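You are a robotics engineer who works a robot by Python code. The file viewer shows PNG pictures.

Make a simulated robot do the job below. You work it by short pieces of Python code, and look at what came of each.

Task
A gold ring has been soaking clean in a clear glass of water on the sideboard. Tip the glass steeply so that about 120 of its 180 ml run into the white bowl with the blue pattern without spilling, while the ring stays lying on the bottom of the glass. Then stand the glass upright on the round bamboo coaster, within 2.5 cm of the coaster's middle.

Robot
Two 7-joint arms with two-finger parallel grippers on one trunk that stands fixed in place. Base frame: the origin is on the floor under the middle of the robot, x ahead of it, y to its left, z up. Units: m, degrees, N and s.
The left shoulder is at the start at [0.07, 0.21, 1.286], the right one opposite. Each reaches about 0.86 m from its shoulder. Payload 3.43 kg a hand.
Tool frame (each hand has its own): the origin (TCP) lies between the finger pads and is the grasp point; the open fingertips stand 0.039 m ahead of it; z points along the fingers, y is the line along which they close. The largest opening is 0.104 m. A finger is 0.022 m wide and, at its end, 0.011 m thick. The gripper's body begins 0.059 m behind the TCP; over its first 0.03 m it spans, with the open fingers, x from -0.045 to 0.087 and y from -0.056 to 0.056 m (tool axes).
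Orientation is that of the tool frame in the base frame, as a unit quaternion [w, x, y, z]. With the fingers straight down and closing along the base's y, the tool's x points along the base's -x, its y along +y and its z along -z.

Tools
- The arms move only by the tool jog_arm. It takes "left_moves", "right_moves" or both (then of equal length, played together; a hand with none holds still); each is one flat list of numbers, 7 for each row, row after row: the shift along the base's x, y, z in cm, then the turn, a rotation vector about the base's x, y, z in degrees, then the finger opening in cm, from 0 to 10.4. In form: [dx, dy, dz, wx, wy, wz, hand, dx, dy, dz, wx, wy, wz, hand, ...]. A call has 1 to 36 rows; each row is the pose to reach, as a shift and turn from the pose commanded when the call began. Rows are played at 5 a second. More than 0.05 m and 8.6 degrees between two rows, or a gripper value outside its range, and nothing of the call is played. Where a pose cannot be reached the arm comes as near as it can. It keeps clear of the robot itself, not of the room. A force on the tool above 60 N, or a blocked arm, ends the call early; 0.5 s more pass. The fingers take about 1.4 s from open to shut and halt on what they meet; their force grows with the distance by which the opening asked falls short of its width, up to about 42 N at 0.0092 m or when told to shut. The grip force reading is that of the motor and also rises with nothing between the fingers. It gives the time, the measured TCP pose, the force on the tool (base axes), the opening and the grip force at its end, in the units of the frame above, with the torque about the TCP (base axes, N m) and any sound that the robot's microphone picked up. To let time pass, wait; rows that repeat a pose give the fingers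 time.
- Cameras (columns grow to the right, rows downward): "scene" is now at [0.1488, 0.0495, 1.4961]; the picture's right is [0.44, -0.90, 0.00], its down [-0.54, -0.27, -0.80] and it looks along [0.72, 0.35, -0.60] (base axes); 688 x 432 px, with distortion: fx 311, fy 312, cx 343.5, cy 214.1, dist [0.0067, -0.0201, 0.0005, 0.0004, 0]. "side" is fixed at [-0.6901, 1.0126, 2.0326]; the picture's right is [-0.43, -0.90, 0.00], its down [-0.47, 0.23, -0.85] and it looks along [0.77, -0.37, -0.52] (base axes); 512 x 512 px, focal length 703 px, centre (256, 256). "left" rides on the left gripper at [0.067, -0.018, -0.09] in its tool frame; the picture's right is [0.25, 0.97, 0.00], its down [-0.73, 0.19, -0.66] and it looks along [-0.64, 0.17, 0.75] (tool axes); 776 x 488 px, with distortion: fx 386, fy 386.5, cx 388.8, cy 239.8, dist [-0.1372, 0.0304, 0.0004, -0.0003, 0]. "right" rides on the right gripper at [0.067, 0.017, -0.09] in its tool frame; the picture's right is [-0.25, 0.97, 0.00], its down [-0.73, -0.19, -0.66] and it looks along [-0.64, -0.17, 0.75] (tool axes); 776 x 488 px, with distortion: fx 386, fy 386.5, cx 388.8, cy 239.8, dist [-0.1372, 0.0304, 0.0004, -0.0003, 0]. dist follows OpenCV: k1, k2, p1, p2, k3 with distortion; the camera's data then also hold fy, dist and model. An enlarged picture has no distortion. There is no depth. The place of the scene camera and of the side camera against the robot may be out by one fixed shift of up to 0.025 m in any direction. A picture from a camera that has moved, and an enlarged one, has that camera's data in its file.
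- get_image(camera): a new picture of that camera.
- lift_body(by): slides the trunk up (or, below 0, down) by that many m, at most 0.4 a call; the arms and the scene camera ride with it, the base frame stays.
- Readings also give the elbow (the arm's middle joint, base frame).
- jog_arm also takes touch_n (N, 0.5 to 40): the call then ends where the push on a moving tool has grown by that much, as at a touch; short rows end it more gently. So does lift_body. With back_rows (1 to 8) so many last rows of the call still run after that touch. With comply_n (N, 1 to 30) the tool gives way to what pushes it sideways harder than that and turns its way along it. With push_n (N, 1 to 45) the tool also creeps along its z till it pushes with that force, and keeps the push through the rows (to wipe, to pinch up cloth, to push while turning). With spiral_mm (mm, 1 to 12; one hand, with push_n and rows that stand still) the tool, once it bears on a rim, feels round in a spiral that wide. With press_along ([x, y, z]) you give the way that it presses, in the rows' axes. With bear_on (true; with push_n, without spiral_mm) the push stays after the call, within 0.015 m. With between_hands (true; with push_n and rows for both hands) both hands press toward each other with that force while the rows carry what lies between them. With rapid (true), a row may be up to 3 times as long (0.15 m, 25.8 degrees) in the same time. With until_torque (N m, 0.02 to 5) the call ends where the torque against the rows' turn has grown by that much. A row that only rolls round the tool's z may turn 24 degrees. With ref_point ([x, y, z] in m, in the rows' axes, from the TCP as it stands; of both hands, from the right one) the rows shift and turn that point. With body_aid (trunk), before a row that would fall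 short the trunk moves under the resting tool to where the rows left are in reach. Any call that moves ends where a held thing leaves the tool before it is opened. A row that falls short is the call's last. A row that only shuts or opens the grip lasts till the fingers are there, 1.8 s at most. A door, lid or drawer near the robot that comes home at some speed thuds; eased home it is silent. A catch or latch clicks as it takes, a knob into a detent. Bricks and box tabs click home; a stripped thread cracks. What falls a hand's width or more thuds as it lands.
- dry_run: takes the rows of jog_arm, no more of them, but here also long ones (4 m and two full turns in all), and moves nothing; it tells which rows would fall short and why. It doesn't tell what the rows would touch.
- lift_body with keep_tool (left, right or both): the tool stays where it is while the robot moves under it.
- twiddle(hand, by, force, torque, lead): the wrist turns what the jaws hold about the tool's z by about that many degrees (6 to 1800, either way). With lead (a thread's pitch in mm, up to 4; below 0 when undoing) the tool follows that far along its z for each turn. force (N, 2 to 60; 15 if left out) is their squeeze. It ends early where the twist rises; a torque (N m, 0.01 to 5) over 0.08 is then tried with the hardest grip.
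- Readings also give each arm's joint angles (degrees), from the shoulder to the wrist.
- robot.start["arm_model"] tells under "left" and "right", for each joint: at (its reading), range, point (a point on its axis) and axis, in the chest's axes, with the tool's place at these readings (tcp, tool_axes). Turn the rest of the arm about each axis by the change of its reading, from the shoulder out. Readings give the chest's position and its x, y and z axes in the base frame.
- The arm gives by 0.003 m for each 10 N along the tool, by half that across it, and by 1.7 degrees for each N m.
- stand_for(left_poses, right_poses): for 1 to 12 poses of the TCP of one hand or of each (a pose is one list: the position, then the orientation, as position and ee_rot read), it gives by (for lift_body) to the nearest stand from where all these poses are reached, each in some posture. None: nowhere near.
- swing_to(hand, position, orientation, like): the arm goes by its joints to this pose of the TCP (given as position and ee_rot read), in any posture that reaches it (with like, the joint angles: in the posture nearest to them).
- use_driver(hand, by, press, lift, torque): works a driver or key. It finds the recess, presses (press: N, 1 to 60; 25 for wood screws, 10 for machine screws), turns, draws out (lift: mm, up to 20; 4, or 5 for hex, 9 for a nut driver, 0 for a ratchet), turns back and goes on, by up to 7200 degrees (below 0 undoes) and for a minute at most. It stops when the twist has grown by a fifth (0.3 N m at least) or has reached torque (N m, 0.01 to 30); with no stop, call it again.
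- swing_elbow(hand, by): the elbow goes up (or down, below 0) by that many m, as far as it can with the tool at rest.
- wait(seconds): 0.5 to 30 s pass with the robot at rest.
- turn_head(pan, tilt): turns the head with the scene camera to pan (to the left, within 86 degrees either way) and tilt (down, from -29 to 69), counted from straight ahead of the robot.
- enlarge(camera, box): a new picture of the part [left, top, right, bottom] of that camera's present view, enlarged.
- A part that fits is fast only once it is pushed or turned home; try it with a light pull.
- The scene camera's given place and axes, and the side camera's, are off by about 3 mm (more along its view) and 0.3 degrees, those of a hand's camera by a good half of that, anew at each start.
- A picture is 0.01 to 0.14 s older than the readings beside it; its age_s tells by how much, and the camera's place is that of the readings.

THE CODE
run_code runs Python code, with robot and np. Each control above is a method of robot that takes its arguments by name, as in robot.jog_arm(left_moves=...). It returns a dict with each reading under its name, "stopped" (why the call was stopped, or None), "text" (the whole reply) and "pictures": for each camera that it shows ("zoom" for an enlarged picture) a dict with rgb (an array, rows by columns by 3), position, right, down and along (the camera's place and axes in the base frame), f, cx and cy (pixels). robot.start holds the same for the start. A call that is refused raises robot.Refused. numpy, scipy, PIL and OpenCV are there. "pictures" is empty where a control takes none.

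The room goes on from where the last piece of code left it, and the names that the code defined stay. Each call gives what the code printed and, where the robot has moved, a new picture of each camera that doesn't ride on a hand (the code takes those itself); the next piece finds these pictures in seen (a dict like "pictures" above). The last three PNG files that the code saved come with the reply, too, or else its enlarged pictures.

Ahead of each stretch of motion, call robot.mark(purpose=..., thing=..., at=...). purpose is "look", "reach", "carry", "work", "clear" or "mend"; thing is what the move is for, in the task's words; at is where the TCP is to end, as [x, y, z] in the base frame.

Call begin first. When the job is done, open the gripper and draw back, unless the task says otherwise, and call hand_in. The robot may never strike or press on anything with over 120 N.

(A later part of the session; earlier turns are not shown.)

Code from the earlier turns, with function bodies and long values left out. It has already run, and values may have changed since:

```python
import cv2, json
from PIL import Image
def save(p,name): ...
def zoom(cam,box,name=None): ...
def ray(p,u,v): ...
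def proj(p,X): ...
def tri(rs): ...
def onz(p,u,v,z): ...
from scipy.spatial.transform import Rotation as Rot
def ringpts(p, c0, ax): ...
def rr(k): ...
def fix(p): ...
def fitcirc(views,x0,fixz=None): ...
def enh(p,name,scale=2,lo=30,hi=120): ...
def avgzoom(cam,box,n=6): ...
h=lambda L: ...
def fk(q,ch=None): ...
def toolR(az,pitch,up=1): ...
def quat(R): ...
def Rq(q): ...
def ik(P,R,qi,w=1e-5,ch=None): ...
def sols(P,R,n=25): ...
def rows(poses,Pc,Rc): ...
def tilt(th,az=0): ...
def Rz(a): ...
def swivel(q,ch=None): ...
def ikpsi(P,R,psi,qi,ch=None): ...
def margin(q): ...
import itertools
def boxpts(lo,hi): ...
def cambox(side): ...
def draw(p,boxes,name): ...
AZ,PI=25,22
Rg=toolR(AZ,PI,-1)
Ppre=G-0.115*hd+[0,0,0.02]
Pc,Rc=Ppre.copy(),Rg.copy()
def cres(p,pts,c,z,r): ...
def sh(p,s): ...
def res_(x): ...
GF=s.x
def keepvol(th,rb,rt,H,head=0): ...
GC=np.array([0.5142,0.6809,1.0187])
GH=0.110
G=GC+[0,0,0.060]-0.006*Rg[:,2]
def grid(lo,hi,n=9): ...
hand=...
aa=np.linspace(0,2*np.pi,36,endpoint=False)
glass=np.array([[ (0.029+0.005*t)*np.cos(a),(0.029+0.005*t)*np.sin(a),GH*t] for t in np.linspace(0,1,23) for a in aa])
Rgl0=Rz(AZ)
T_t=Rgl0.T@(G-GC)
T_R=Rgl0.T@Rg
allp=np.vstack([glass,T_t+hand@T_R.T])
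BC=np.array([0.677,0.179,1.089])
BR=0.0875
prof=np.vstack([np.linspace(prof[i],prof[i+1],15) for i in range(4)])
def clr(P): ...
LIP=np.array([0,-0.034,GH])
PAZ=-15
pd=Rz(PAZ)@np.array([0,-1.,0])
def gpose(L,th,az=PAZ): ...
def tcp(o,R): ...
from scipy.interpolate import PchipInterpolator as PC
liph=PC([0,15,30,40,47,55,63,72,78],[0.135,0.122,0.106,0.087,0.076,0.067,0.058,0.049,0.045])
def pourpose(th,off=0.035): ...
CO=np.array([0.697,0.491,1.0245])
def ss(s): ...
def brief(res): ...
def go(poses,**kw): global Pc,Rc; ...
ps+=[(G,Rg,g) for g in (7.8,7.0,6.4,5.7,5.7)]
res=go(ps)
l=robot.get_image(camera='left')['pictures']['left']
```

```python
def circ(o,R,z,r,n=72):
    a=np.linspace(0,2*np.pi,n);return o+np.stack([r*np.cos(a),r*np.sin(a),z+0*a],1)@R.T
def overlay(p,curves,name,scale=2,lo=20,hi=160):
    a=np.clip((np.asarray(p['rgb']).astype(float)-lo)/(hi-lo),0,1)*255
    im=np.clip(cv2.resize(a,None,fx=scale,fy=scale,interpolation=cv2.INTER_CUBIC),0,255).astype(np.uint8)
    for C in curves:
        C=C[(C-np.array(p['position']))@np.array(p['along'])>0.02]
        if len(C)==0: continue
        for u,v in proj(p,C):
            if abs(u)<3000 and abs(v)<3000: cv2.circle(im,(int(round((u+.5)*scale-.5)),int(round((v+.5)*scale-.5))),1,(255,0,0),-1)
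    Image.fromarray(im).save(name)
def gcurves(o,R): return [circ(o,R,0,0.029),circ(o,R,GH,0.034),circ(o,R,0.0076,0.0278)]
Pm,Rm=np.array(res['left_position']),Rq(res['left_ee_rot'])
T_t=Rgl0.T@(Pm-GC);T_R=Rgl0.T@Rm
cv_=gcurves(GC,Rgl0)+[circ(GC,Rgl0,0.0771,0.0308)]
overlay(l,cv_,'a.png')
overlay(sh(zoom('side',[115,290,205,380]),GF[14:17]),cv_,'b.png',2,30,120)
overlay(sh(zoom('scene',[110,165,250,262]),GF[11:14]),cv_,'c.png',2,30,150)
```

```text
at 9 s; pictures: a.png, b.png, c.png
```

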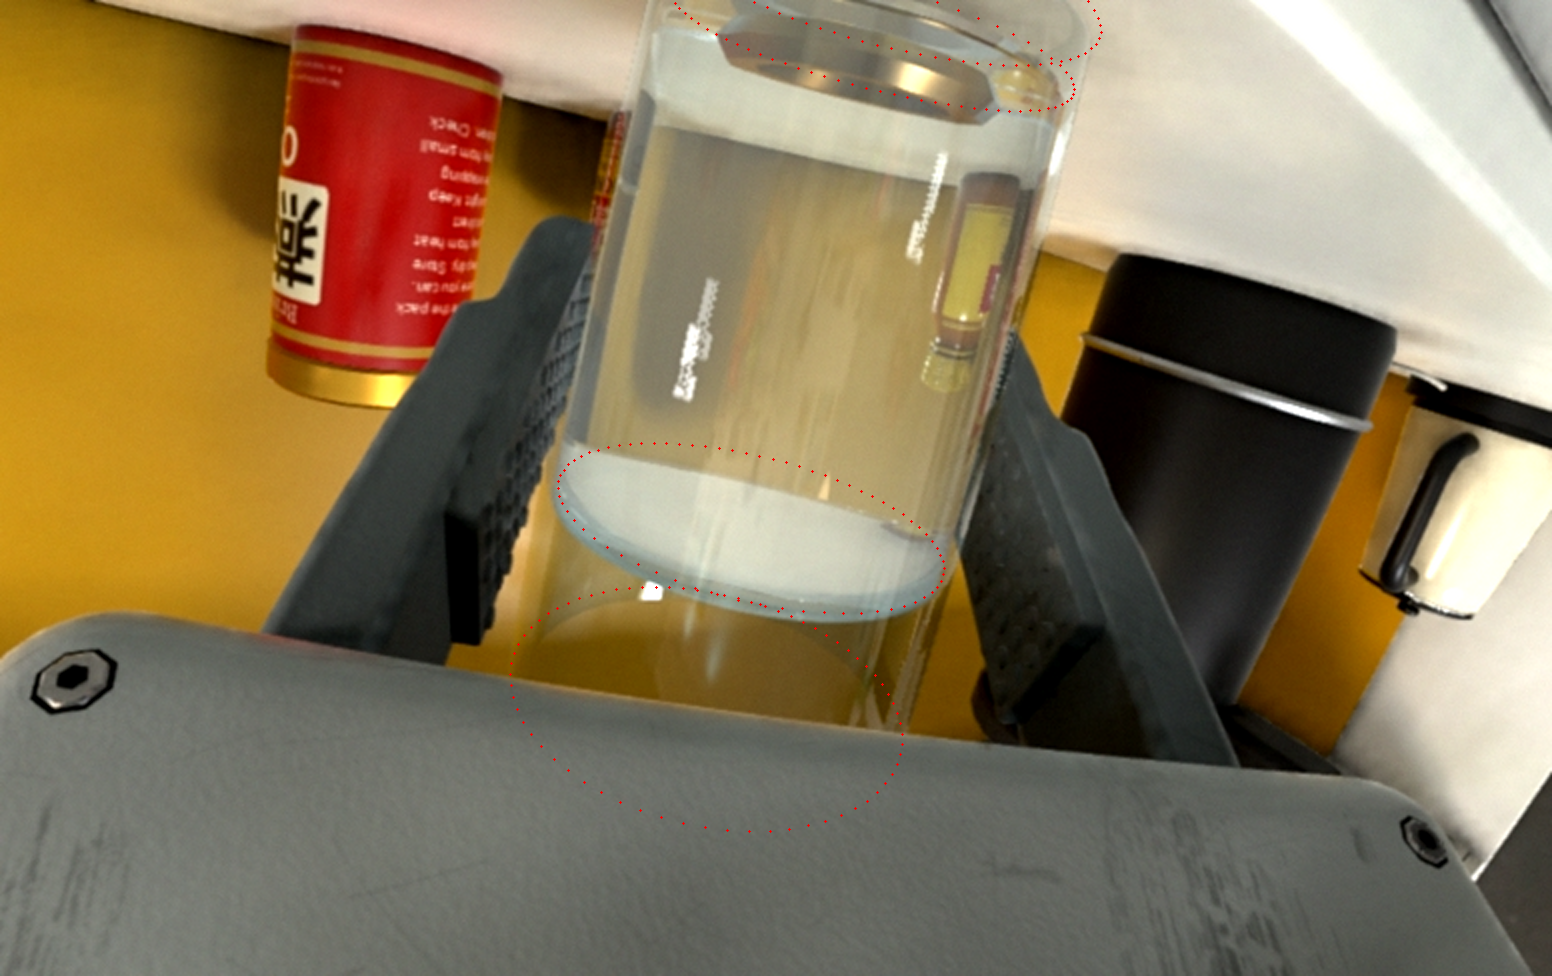

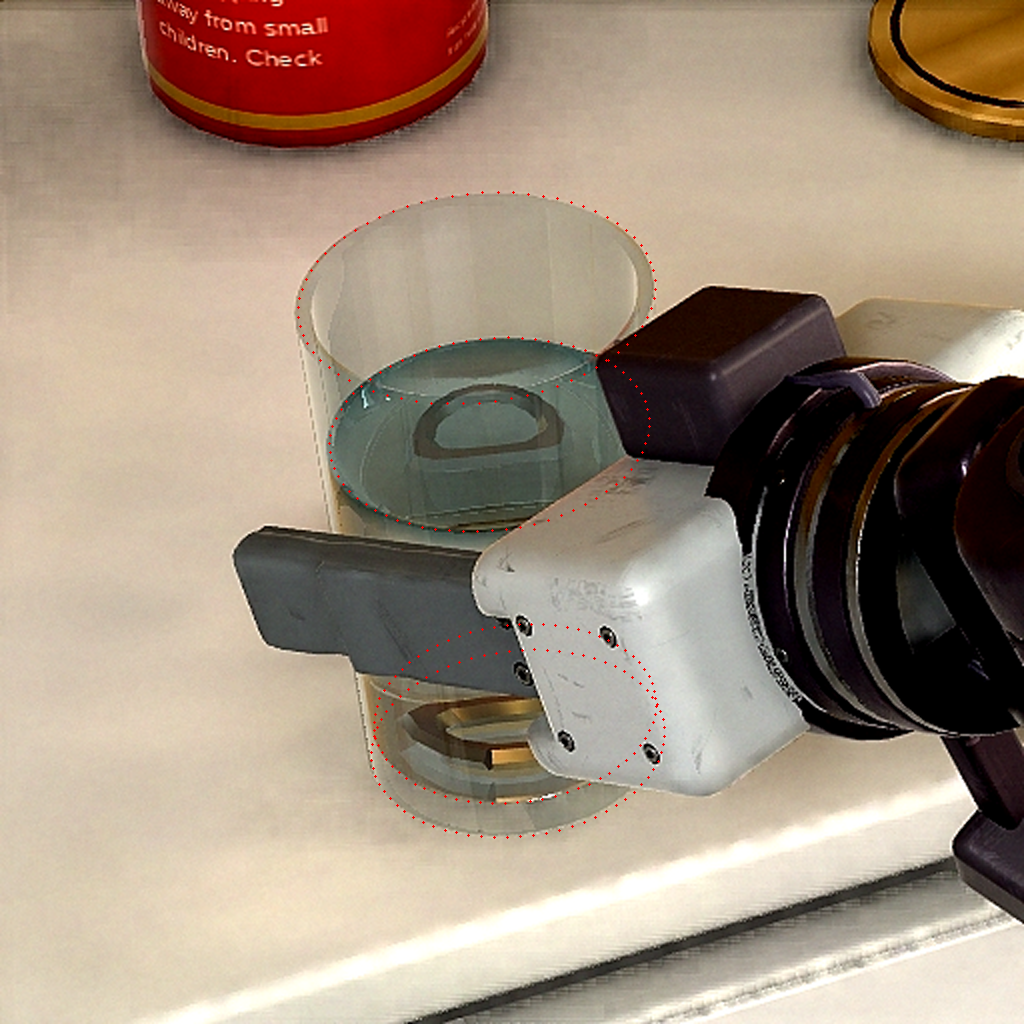

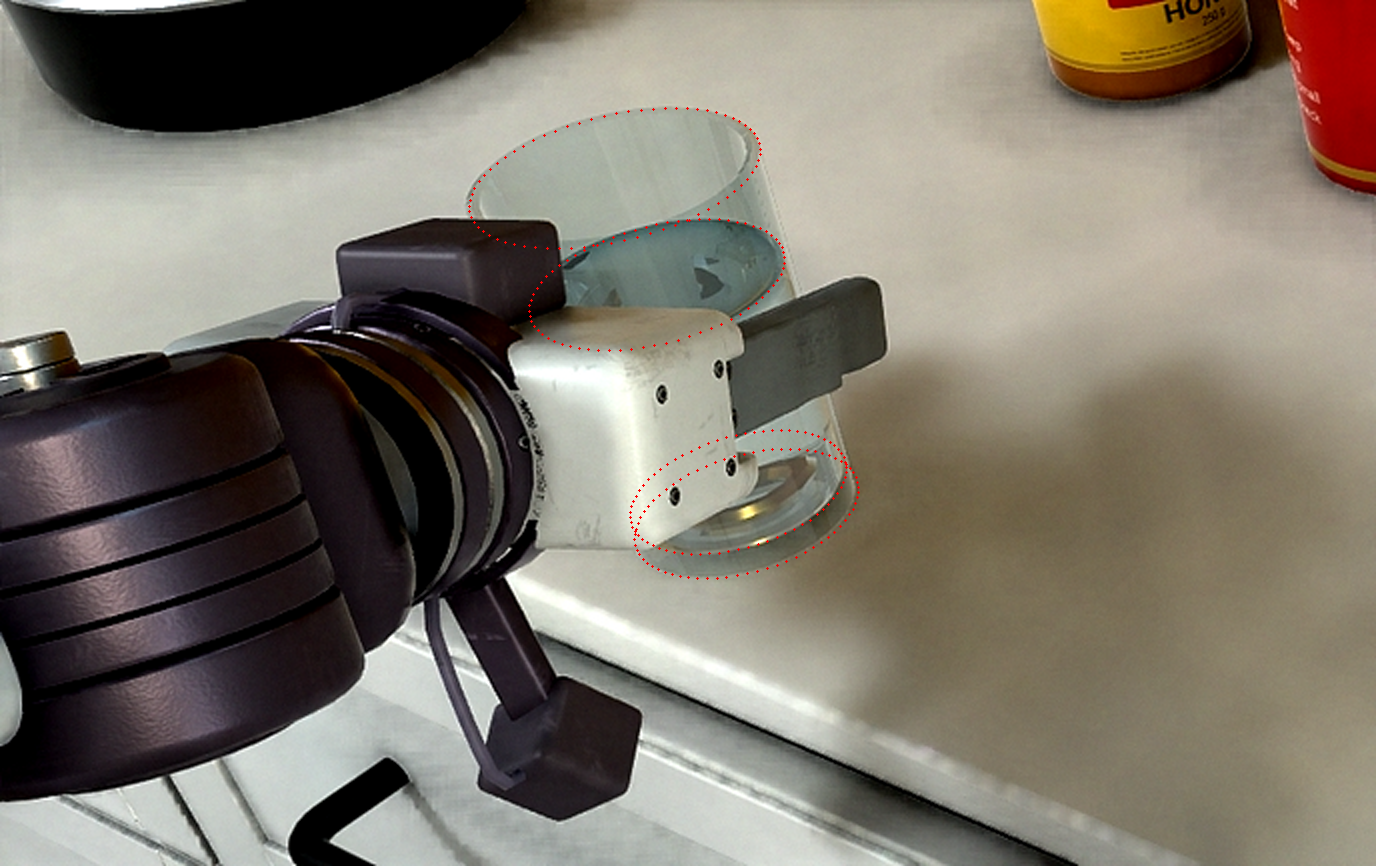

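```python
allp=np.vstack([glass,T_t+hand@T_R.T])
def bez(P,s):
    P=[np.array(p,float) for p in P]
    while len(P)>1: P=[a+(b-a)*s for a,b in zip(P[:-1],P[1:])]
    return P[0]
cl=lambda x:min(1,max(0,x))
Pe,Re=tcp(*pourpose(30))
ps=[];N=26
for i in range(1,N+1):
    t=i/N;s=ss(t)
    P=bez([G,G+[0,0,0.10],[0.665,0.40,1.18],Pe],s)
    R=Rz(AZ+(PAZ-AZ)*ss(cl((t-0.12)/0.8)))@tilt(30*ss(cl((t-0.62)/0.38)))
    ps.append((P,R@T_R,5.7))
    A=P-R@T_t+allp@R.T
    assert clr(A)[0]>0.011,(i,clr(A))
robot.mark(purpose='carry',thing='clear glass of water',at=[float(x) for x in Pe])
res=go(ps)
def ghand(res):
    R=Rq(res['left_ee_rot'])@T_R.T;return np.array(res['left_position'])-R@T_t,R
def bowlc(): return circ(BC,np.eye(3),0,BR,120)
def views(res,extra=[]):
    global l,vs,vc
    o,R=ghand(res);c=gcurves(o,R)+[bowlc()]+extra
    l=robot.get_image(camera='left')['pictures']['left'];overlay(l,c,'a.png')
    vs=sh(zoom('side',[235,165,363,293]),GF[14:17]);overlay(vs,c,'b.png',2,20,140)
    vc=sh(zoom('scene',[275,135,475,261]),GF[11:14]);overlay(vc,c,'c.png',2,20,170)
views(res)
```

```text
{'stopped': None, 't': 15.3, 'left_position': [0.6931, 0.2663, 1.1697], 'left_ee_rot': [0.565, 0.247, 0.775, 0.139], 'left_wrist_force': [0.0, -0.5, -3.2], 'left_ft_torque': [-0.01, 0.04, -0.02], 'left_width': 0.0636, 'left_grasp_force': 26.3, 'left_joint angles': [-55.4, 140.0, 29.5, 107.6, -1.4, -42.2, 100.1], 'left_elbow': [0.3153, 0.4261, 1.4255], "left joints allow a turn about the tool's z of": [270.0, -80.0], 'chest position': [0.0052, 0.0034, 1.2851]}
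err mm [ 0.0375  0.1842 -1.5736] deg [-0.2845 -0.1351  0.1382]
at 17 s; pictures: scene, side, a.png, b.png, c.png
```

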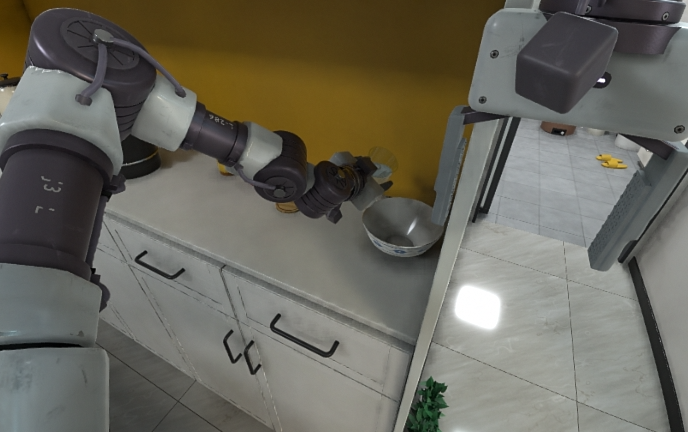

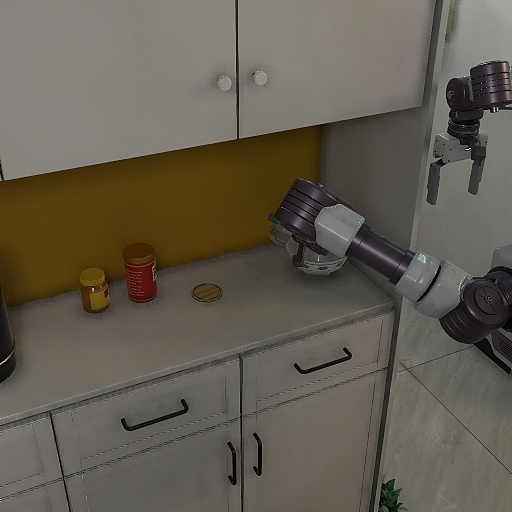

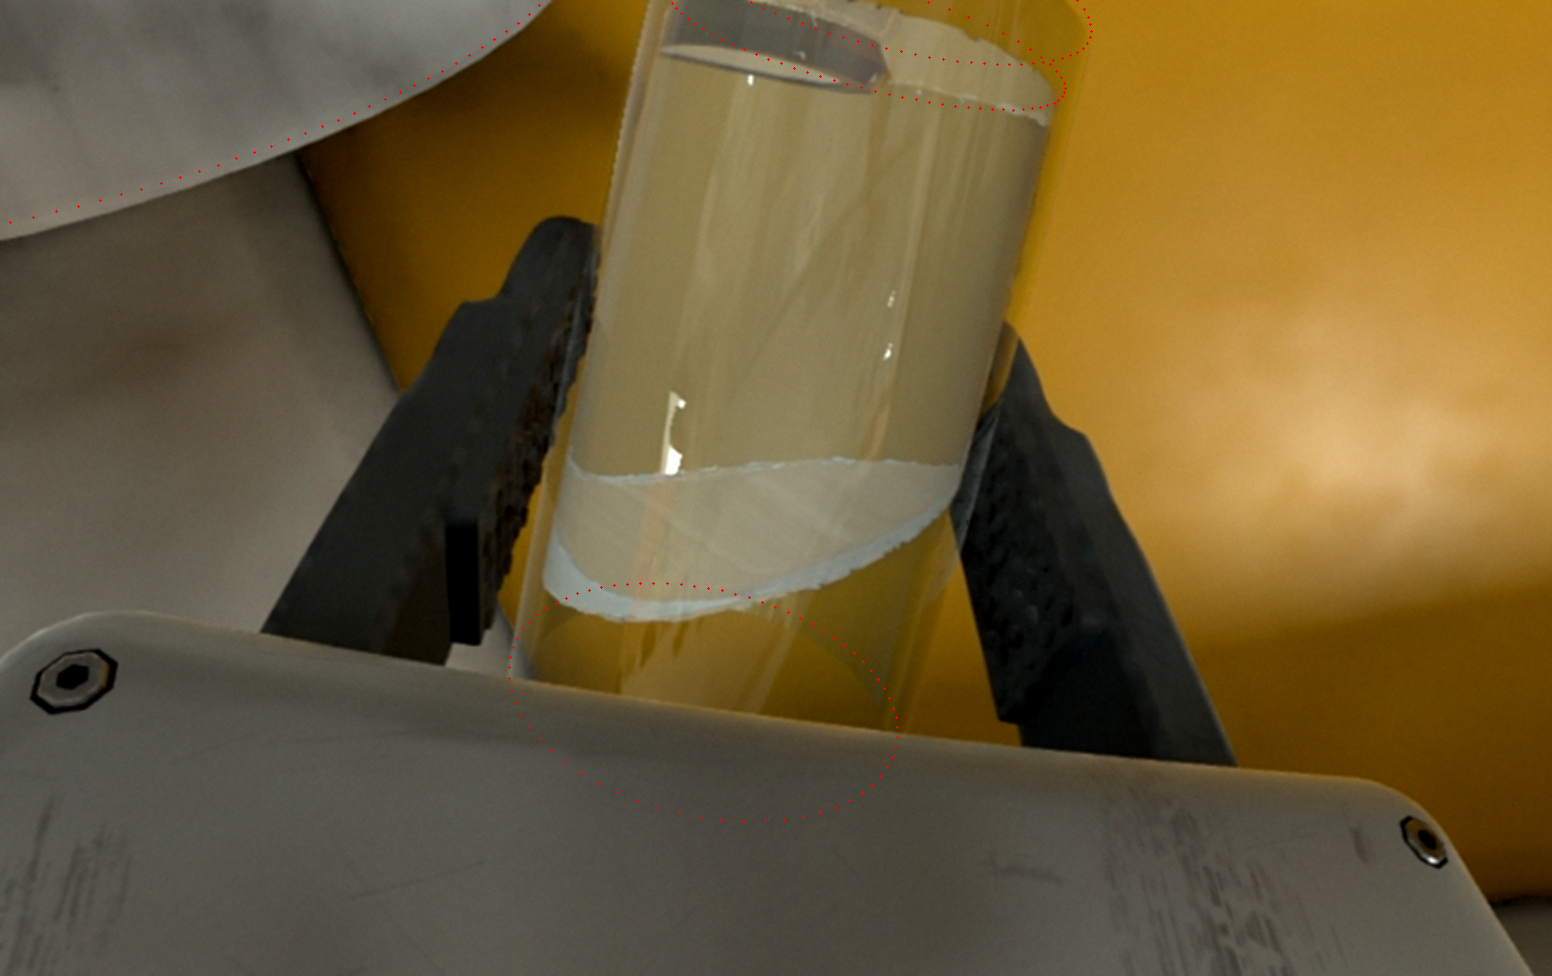

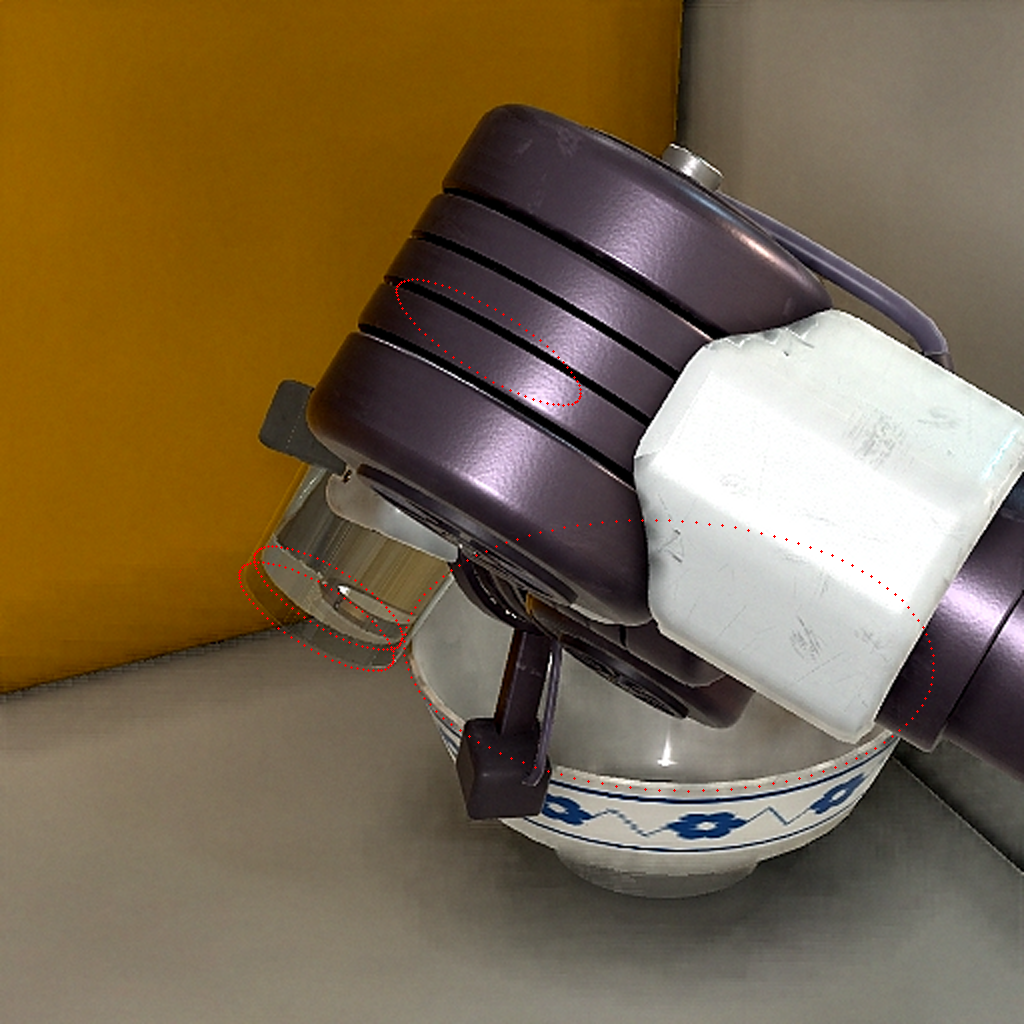

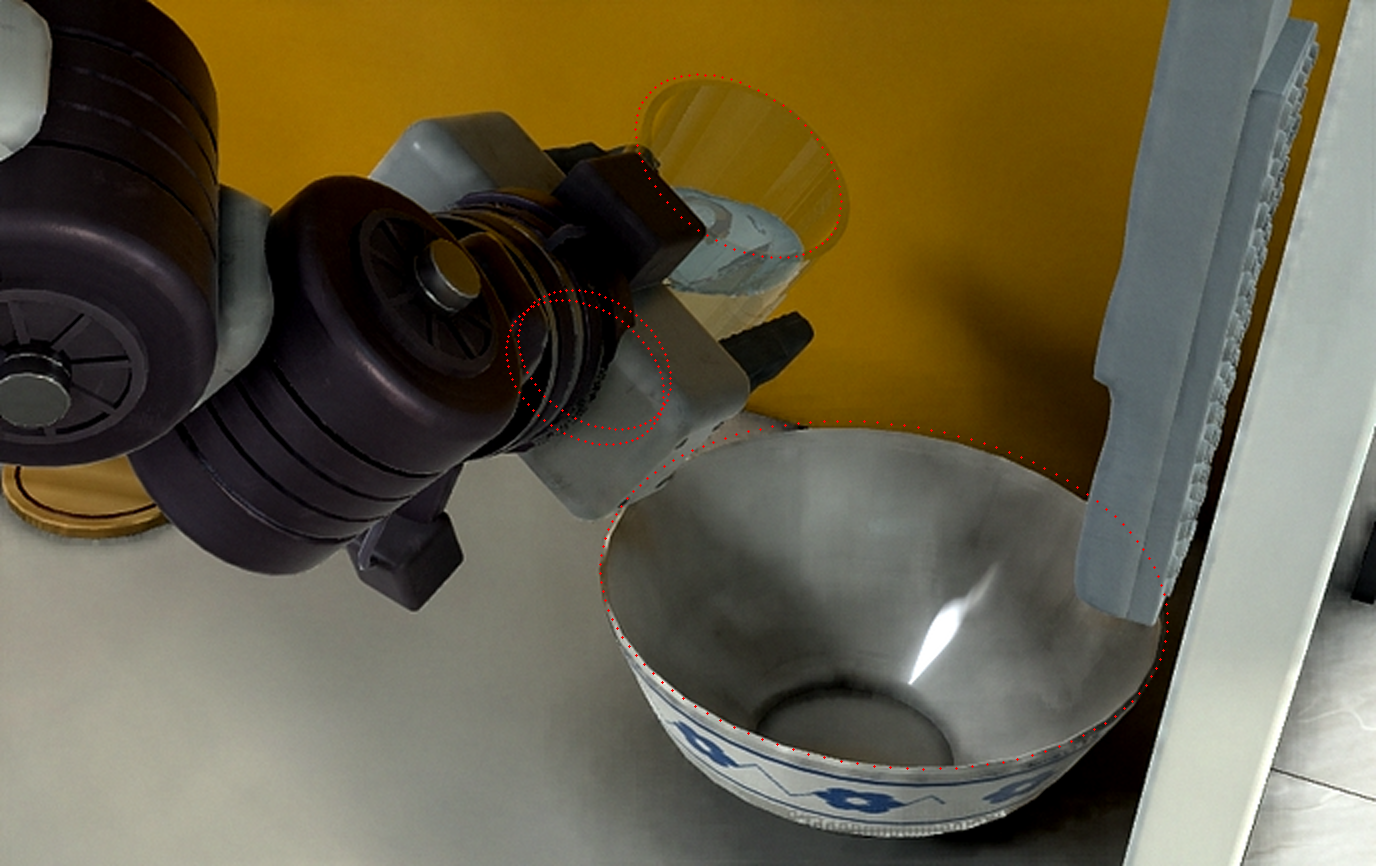

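```python
BC=np.array([0.677,0.179,1.092])
thf=PC([0,2,7,10,28,33,36],[30,32.5,44,48.3,66.8,71,72])
ths=thf(np.arange(1,37));print(ths.round(1))
pour=[(*tcp(*pourpose(t)),5.7) for t in ths]
print(robot.dry_run(left_moves=rows(pour,Pc,Rc))['text'])
ps=pour[5::6]+[(*tcp(*pourpose(76)),5.7),(*tcp(*pourpose(50)),6),(*tcp(np.array([0.70,0.40,1.10]),Rz(0)@tilt(15)),6),(*tcp(CO+[0,0,0.03],Rz(12)),6),(*tcp(CO,Rz(12)),6),(*tcp(CO+[-0.13,-0.03,0.04],Rz(12)),10)]
print(robot.dry_run(left_moves=rows(ps,Pc,Rc))['text'])
q=np.array(res['left_joint angles']);print(swivel(q))
for P,R,g in ps:
    q,e=ik(P,R,q);print(q.round(0),fk(q)[2][3].round(3),fk(q)[2][4].round(3),fk(q)[2][5].round(3),round(e,4))
```

```text
[31.1 32.5 34.4 36.8 39.5 41.9 44.  45.6 47.  48.3 49.5 50.7 51.9 53.  54.1 55.2 56.3 57.3 58.3 59.3 60.3 61.2 62.2 63.1 64.1 65.  65.9 66.8 67.7 68.7 69.6
 70.4 71.  71.4 71.8 72. ]
every row is in reach
every row is in reach
133.63290415025892
[-57. 143.  26. 107.   1. -48.  91.] [0.33  0.41  1.422] [0.465 0.31  1.272] [0.503 0.27  1.22 ] 0.0
[-59. 144.  27. 107.   3. -53.  82.] [0.336 0.407 1.415] [0.465 0.306 1.26 ] [0.501 0.264 1.208] 0.0
[-60. 144.  27. 107.   5. -57.  74.] [0.34  0.406 1.408] [0.465 0.303 1.252] [0.499 0.259 1.201] 0.0
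[-62. 144.  28. 107.   8. -60.  66.] [0.343 0.406 1.401] [0.464 0.301 1.242] [0.498 0.255 1.194] 0.0
[-63. 144.  27. 107.  11. -62.  58.] [0.345 0.406 1.396] [0.463 0.301 1.235] [0.497 0.252 1.189] 0.0019
[-63. 144.  27. 107.  13. -63.  54.] [0.345 0.406 1.396] [0.461 0.302 1.234] [0.495 0.251 1.189] 0.0049
[-63. 144.  27. 108.  14. -64.  49.] [0.345 0.406 1.396] [0.46  0.302 1.232] [0.494 0.25  1.189] 0.0083
[-63. 139.  35. 107.   1. -53.  76.] [0.328 0.43  1.391] [0.464 0.311 1.256] [0.501 0.264 1.209] 0.0
[-62. 124.  42. 100. -10. -36. 107.] [0.272 0.49  1.369] [0.456 0.398 1.277] [0.508 0.366 1.233] 0.0
[-63. 122.  30.  89.   1. -29. 122.] [0.261 0.501 1.354] [0.449 0.472 1.234] [0.509 0.452 1.192] 0.0
[-63. 130.  15.  87.  11. -31. 131.] [0.291 0.476 1.366] [0.453 0.471 1.209] [0.509 0.452 1.162] 0.0
[-34. 119.  -7. 119.  15. -44. 116.] [0.189 0.52  1.41 ] [0.328 0.46  1.244] [0.379 0.422 1.202] 0.0
at 20 s; pictures: scene, side
```

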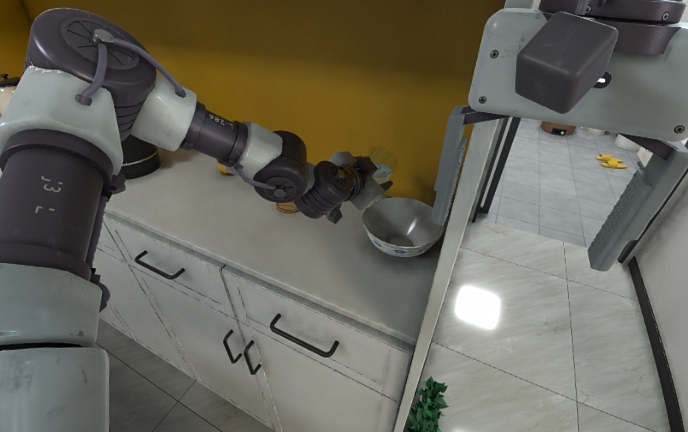

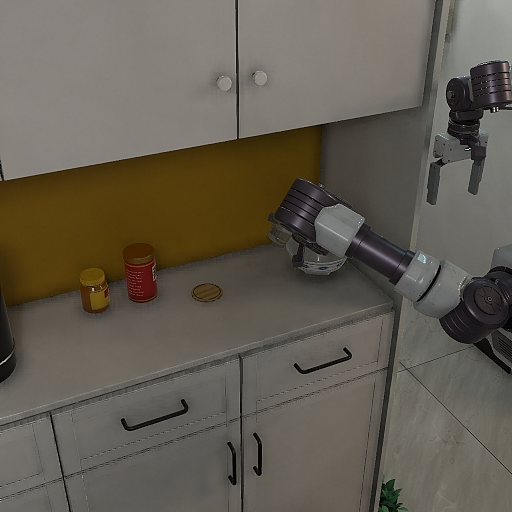

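```python
def paz(th): return -15-15*(th-30)/42
def pourpose(th,off=0.035):
    az=paz(th);return gpose(BC-Rz(az)@np.array([0,-1.,0])*off+[0,0,float(liph(th))],th,az)
pour=[(*tcp(*pourpose(t)),5.7) for t in ths]
q=np.array(res['left_joint angles']);ok=True
for t in list(ths[5::6])+[76]:
    o,R=pourpose(t);q,e=ik(*tcp(o,R),q);c=clr(o+allp@R.T)[0];print(round(t),q.round(0),round(e,4),round(c,3));ok&=(e<1e-3 and c>0.012)
dr=robot.dry_run(left_moves=rows(pour,Pc,Rc))['text'];print(dr)
if ok and 'every row' in dr:
    robot.mark(purpose='work',thing='pour about 120 ml of water from the glass into the white bowl with the blue pattern',at=[float(x) for x in pour[-1][0]])
    res=go(pour)
    e1=zoom('scene',[275,135,475,261],'a.png')
    e2=robot.get_image(camera='left')['pictures']['left'];save(e2,'b.png')
    print('tilt',np.degrees(np.arccos(ghand(res)[1][2,2])))
```

```text
42 [-58. 142.  25. 104.   8. -42.  85.] 0.0 0.023
51 [-59. 143.  23. 103.  15. -43.  73.] 0.0 0.015
57 [-61. 143.  22. 102.  21. -43.  63.] 0.0 0.014
63 [-62. 144.  20. 100.  26. -43.  55.] 0.0 0.015
69 [-63. 144.  19.  99.  30. -43.  48.] 0.0025 0.016
72 [-63. 144.  19.  99.  32. -42.  44.] 0.0058 0.017
76 [-63. 144.  18.  99.  34. -41.  39.] 0.0094 0.018
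every row is in reach
at 23 s; pictures: scene, side
```

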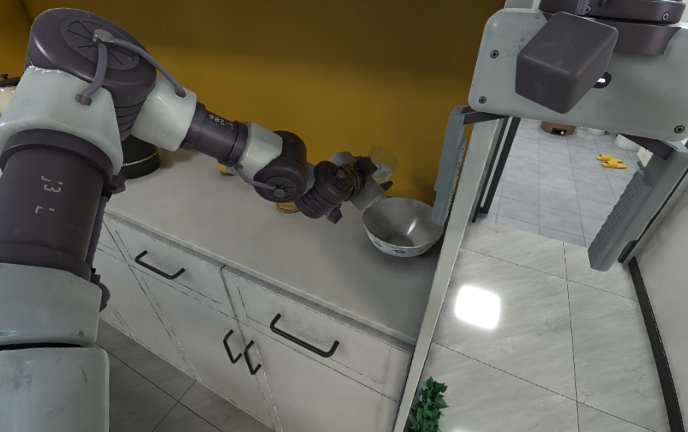

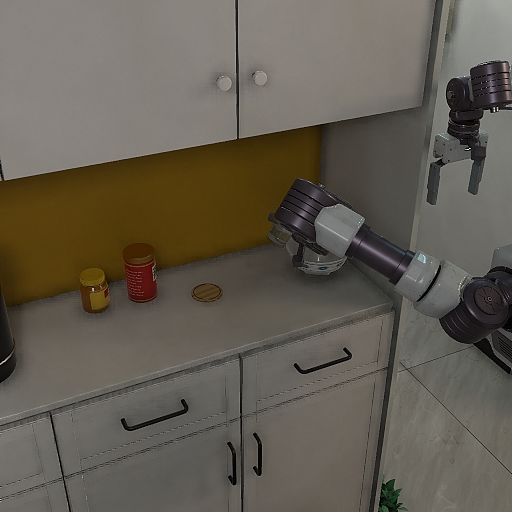

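```python
def pourpose(th,off=0.035):
    k=(th-30)/42;az=-15-4*k
    o,R=gpose(BC-Rz(az)@np.array([0,-1.,0])*off+[0,0,float(liph(th))+0.002*k],th,az)
    return o,R@Rz(-10*k)
pour=[(*tcp(*pourpose(t)),5.7) for t in ths]
q=np.array(res['left_joint angles']);ok=True
for t in list(ths[5::6])+[76]:
    o,R=pourpose(t);q,e=ik(*tcp(o,R),q);c=clr(o+allp@R.T)[0];print(round(t),q.round(0),round(e,4),round(c,3));ok&=(e<1e-3 and c>0.010)
dr=robot.dry_run(left_moves=rows(pour,Pc,Rc))['text'];print(dr)
if ok and 'every row' in dr:
    robot.mark(purpose='work',thing='pour about 120 ml of water from the glass into the white bowl with the blue pattern',at=[float(x) for x in pour[-1][0]])
    res=go(pour)
    e1=zoom('scene',[275,135,475,261],'a.png')
    e2=robot.get_image(camera='left')['pictures']['left'];save(e2,'b.png')
    print('tilt',np.degrees(np.arccos(ghand(res)[1][2,2])))
```

```text
42 [-56. 142.  26. 105.   3. -42.  88.] 0.0 0.024
51 [-57. 142.  26. 105.   3. -43.  78.] 0.0 0.015
57 [-57. 143.  26. 105.   4. -44.  72.] 0.0 0.013
63 [-57. 144.  25. 105.   4. -45.  67.] 0.0 0.013
69 [-58. 144.  26. 105.   3. -47.  61.] 0.0 0.014
72 [-58. 144.  26. 105.   3. -48.  58.] 0.0 0.015
76 [-58. 144.  27. 105.   2. -49.  54.] 0.0 0.016
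every row is in reach
{'stopped': None, 't': 33.3, 'left_position': [0.7005, 0.2673, 1.1633], 'left_ee_rot': [0.474, 0.496, 0.627, 0.369], 'left_wrist_force': [0.1, -1.0, -1.8], 'left_ft_torque': [-0.05, 0.03, 0.05], 'left_width': 0.0636, 'left_grasp_force': 25.7, 'left_joint angles': [-58.3, 142.0, 29.3, 106.6, 0.5, -48.3, 56.5], 'left_elbow': [0.3307, 0.4191, 1.4145], "left joints allow a turn about the tool's z of": [230.0, -120.0], 'chest position': [0.0052, 0.0035, 1.2856]}
err mm [0.4159 0.1477 1.1074] deg [-0.1915  0.3004  0.2264]
tilt 71.72172688259649
at 34 s; pictures: scene, side, a.png, b.png
```

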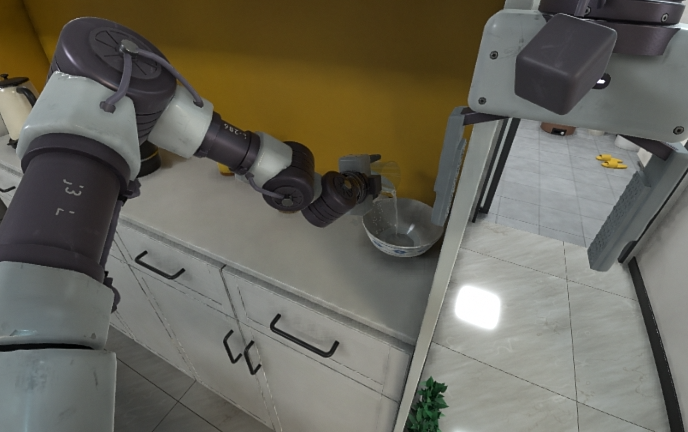

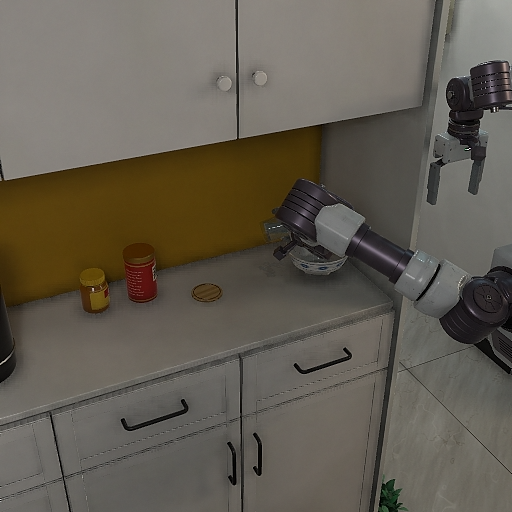

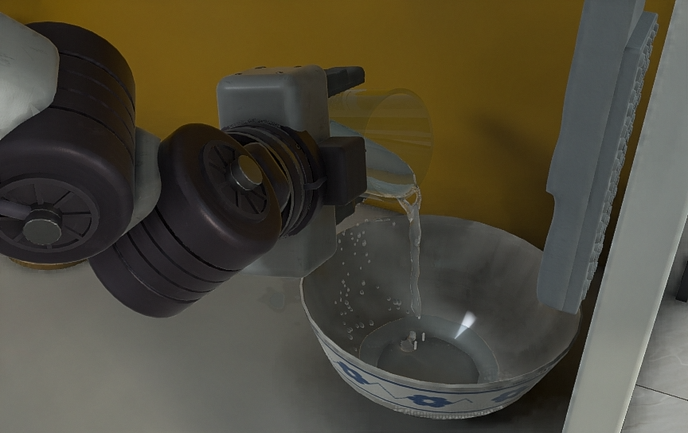

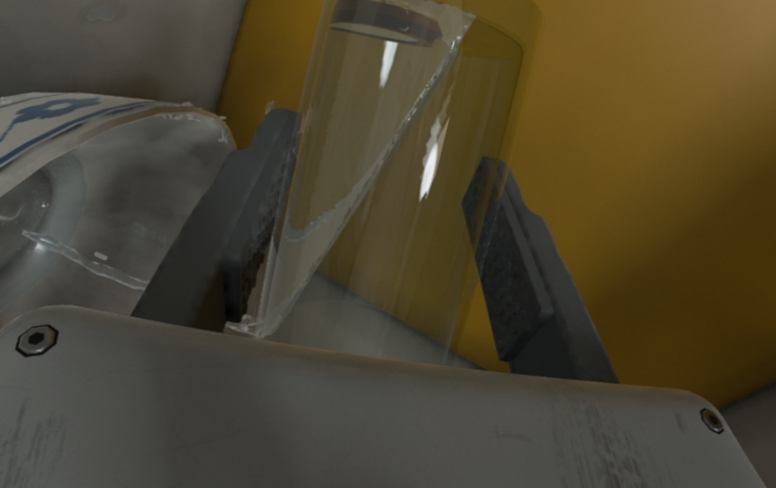

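```python
def pp(th,off,az,hh,spin=-10):
    o,R=gpose(BC-Rz(az)@np.array([0,-1.,0])*off+[0,0,hh],th,az);return o,R@Rz(spin)
ps=[]
for s in np.linspace(0,1,9)[1:]:
    k=ss(s);ps.append((*tcp(*pp(72+1.5*s,0.035-0.067*k,-19-8*k,0.051+0.003*min(1,3*s))),5.7))
robot.mark(purpose='work',thing='pour about 120 ml of water from the glass into the white bowl with the blue pattern',at=[float(x) for x in ps[-1][0]])
res_a,l_a=res,e2
res=go(ps)
e2=robot.get_image(camera='left')['pictures']['left']
e1=zoom('scene',[305,155,475,262],'a.png');save(e2,'b.png')
def waterline(p,res,uv):
    o,R=ghand(res);out=[]
    for u,v in uv:
        c,d=ray(p,u,v);c=R.T@(c-o);d=R.T@d
        t=np.linspace(0.05,0.2,1500);X=c+t[:,None]*d
        f=np.hypot(X[:,0],X[:,1])-(0.0278+0.0037*(X[:,2]-0.0076)/0.1024);i=np.argmax(f<0)
        up=R[2];head=X[i]@up-(GH*up[2]-0.0315*np.hypot(up[0],up[1]))
        out.append((X[i].round(4),round(head*1000,1),round(keepvol(np.degrees(np.arccos(up[2])),0.0276,0.0314,0.1024,head))))
    return out
print('tilt',np.degrees(np.arccos(ghand(res)[1][2,2])))
print(waterline(l_a,res_a,[(470,20),(420,110),(360,205),(310,278)]))
```

```text
{'stopped': None, 't': 35.5, 'left_position': [0.6804, 0.2027, 1.168], 'left_ee_rot': [0.497, 0.543, 0.583, 0.344], 'left_wrist_force': [-0.3, -0.6, -3.1], 'left_ft_torque': [-0.02, -0.01, -0.01], 'left_width': 0.0636, 'left_grasp_force': 25.3, 'left_joint angles': [-59.9, 142.9, 33.9, 111.5, 3.9, -49.5, 48.6], 'left_elbow': [0.3373, 0.4102, 1.4122], "left joints allow a turn about the tool's z of": [220.0, -130.0], 'chest position': [0.0051, 0.003, 1.2848]}
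err mm [-1.0737 -0.2196  1.3516] deg [-0.2228  0.2787  0.0154]
tilt 73.17503442562565
[(array([-0.0274,  0.0044,  0.0092]), np.float64(7.0), 98), (array([-0.0286, -0.0015,  0.0304]), np.float64(8.4), 106), (array([-0.0278, -0.0096,  0.0544]), np.float64(8.2), 105), (array([-0.0244, -0.0179,  0.0769]), np.float64(7.0), 98)]
at 36 s; pictures: scene, side, a.png, b.png
```

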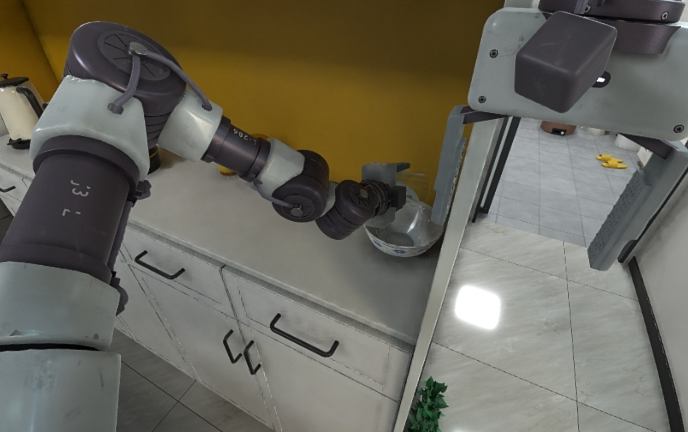

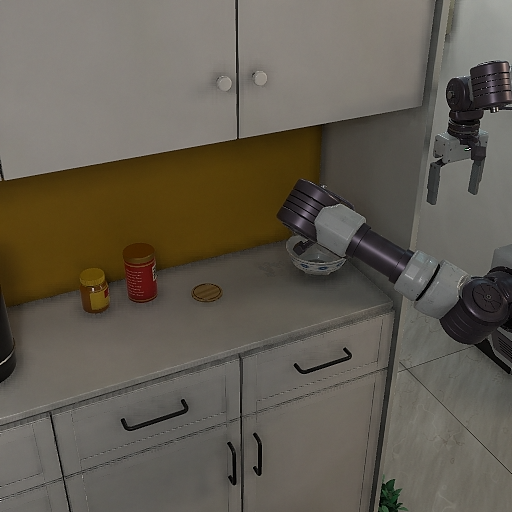

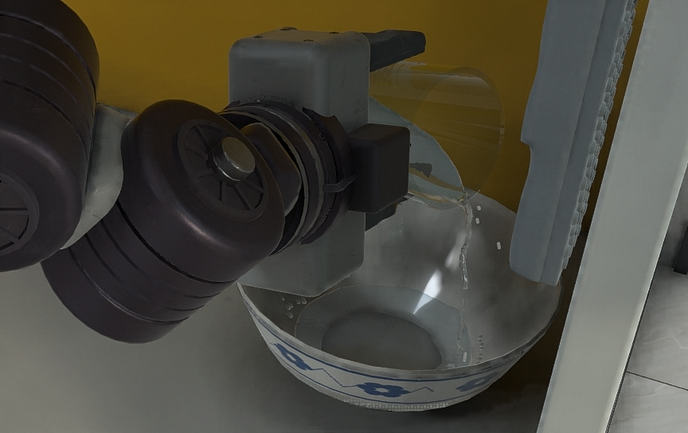

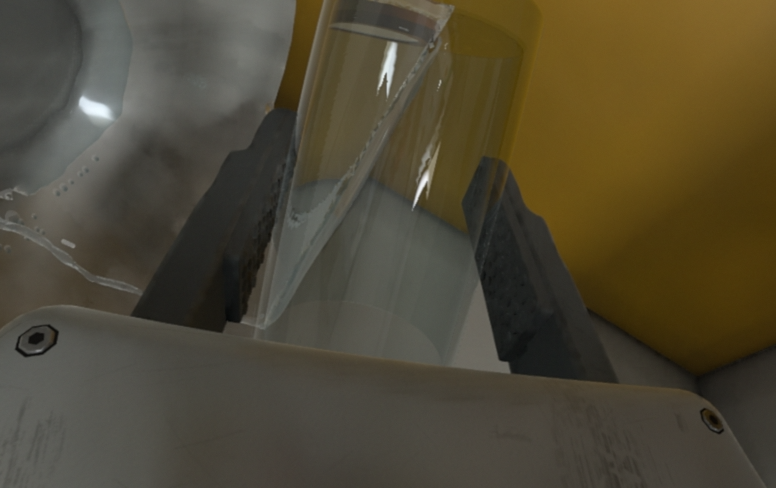

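```python
res30={'left_position': [0.6931, 0.2663, 1.1697], 'left_ee_rot': [0.565, 0.247, 0.775, 0.139]}
print('full',waterline(l,res30,h([(620,621),(700,617),(800,595),(880,560),(940,520)])))
print('now',waterline(e2,res,[(453,12),(408,110),(355,205),(305,278)]))
l_b=e2
e2=robot.get_image(camera='left')['pictures']['left'];enh(e2,'b.png',2,20,130)
```

```text
full [(array([-0.0255, -0.0169,  0.0868]), np.float64(-13.0), 183), (array([-0.0295, -0.0072,  0.082 ]), np.float64(-12.4), 185), (array([-0.0299,  0.0043,  0.0763]), np.float64(-11.5), 188), (array([-0.0265,  0.0141,  0.0711]), np.float64(-11.2), 189), (array([-0.0183,  0.0237,  0.067 ]), np.float64(-10.0), 193)]
now [(array([-0.0278, -0.0014,  0.01  ]), np.float64(4.6), 76), (array([-0.0281, -0.0056,  0.0317]), np.float64(7.0), 89), (array([-0.0269, -0.0121,  0.0549]), np.float64(7.4), 92), (array([-0.0224, -0.0203,  0.0776]), np.float64(5.4), 81)]
at 38 s; pictures: b.png
```

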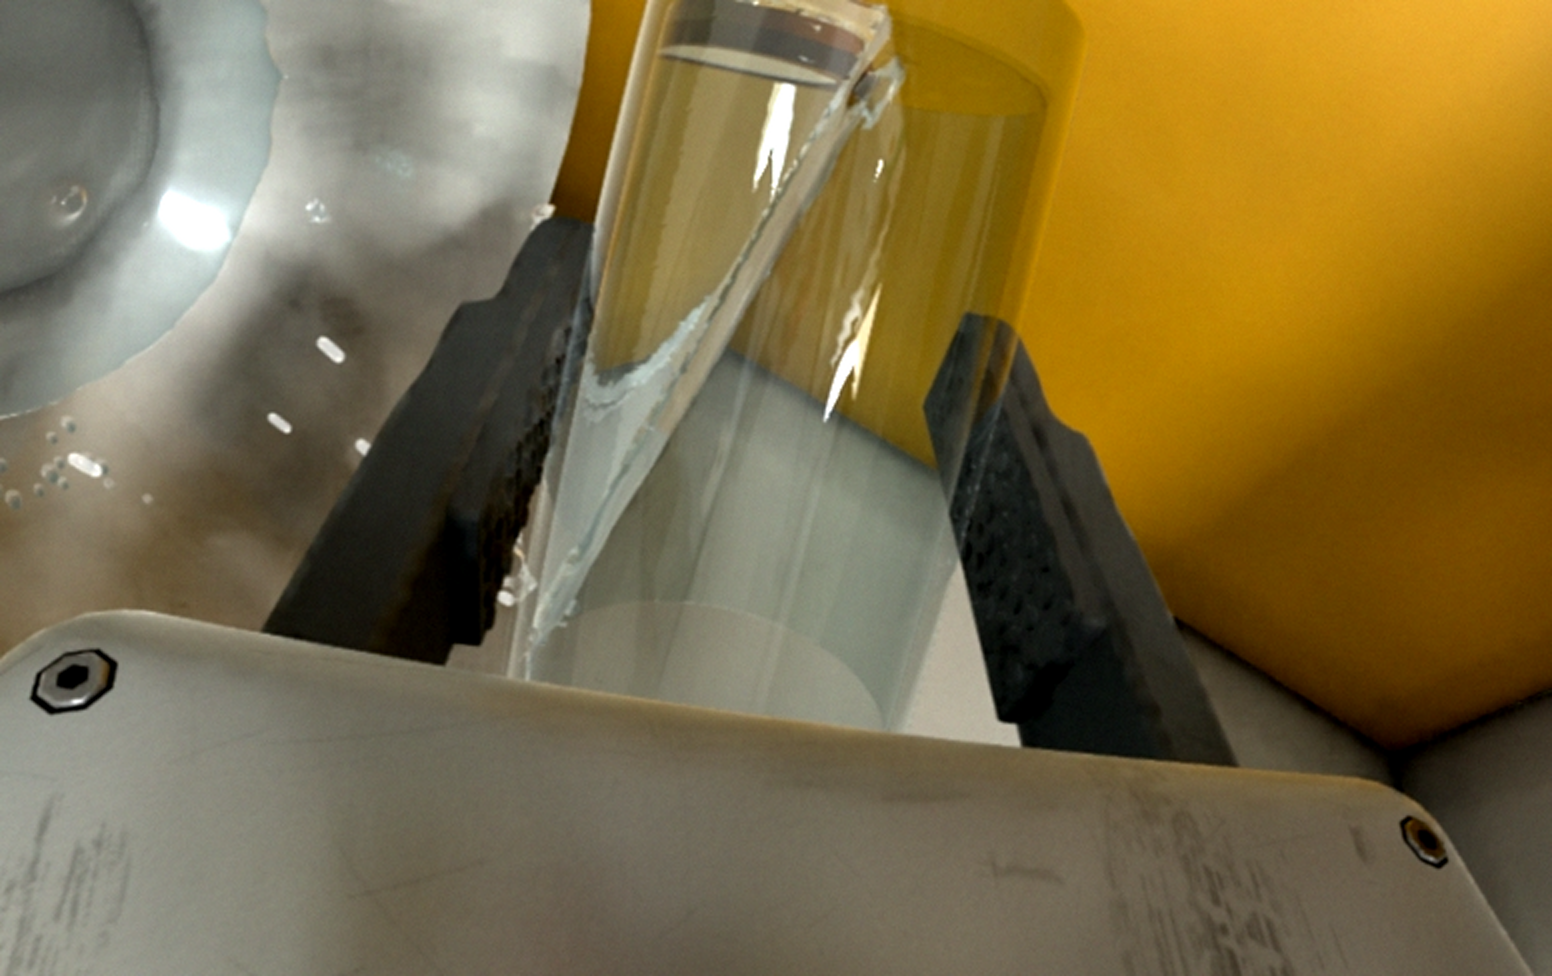

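```python
ps=[(*tcp(*pp(t,-0.032,-27,0.054)),5.7) for t in (73.8,74.2,74.5,74.7,74.8,74.85,74.9,74.95,75.0,75.0,75.0,75.0)]
robot.mark(purpose='work',thing='pour about 120 ml of water from the glass into the white bowl with the blue pattern',at=[float(x) for x in ps[-1][0]])
res_c=go(ps)
l_c=robot.get_image(camera='left')['pictures']['left']
Ps=ps[-1][0];Pu=np.array([0.676,0.205,1.182])
ps=[]
for t in np.linspace(0,1,19)[1:]:
    k=ss(t);R=Rz(-27+10*k)@tilt(75*(1-k))@Rz(-10)
    ps.append((Ps+(Pu-Ps)*k,R@T_R,5.7))
robot.mark(purpose='work',thing='turn the glass back upright over the bowl',at=[float(x) for x in Pu])
res=go(ps)
enh(l_c,'a.png',2,20,130)
l=robot.get_image(camera='left')['pictures']['left'];enh(l,'b.png',2,20,150)
e1=zoom('scene',[275,135,475,261],'c.png')
```

```text
{'stopped': None, 't': 40.9, 'left_position': [0.6804, 0.2028, 1.1685], 'left_ee_rot': [0.495, 0.547, 0.574, 0.356], 'left_wrist_force': [-0.8, -0.5, -2.6], 'left_mean force': [-0.13, -0.32, -2.51], 'left_ft_torque': [-0.06, 0.02, -0.03], 'left_width': 0.0636, 'left_grasp_force': 25.7, 'left_joint angles': [-60.0, 143.3, 33.5, 111.5, 4.7, -50.4, 47.0], 'left_elbow': [0.3362, 0.4107, 1.4108], "left joints allow a turn about the tool's z of": [220.0, -130.0], 'chest position': [0.0051, 0.0031, 1.2849]}
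err mm [-0.8197  0.3789  0.4099] deg [-0.0506 -0.0075 -0.0482]
{'stopped': None, 't': 45.0, 'left_position': [0.6765, 0.205, 1.1837], 'left_ee_rot': [0.542, 0.195, 0.806, -0.136], 'left_wrist_force': [-0.8, -0.6, -2.3], 'left_ft_torque': [0.02, 0.01, 0.01], 'left_width': 0.0636, 'left_grasp_force': 25.4, 'left_joint angles': [-59.4, 132.2, 41.4, 105.8, 0.8, -17.6, 112.4], 'left_elbow': [0.3, 0.4595, 1.3957], "left joints allow a turn about the tool's z of": [290.0, -60.0], 'chest position': [0.005, 0.0035, 1.2846]}
err mm [0.5 0.  1.7] deg [-0.2178  0.2849 -0.2377]
at 45 s; pictures: scene, side, a.png, b.png, c.png
```

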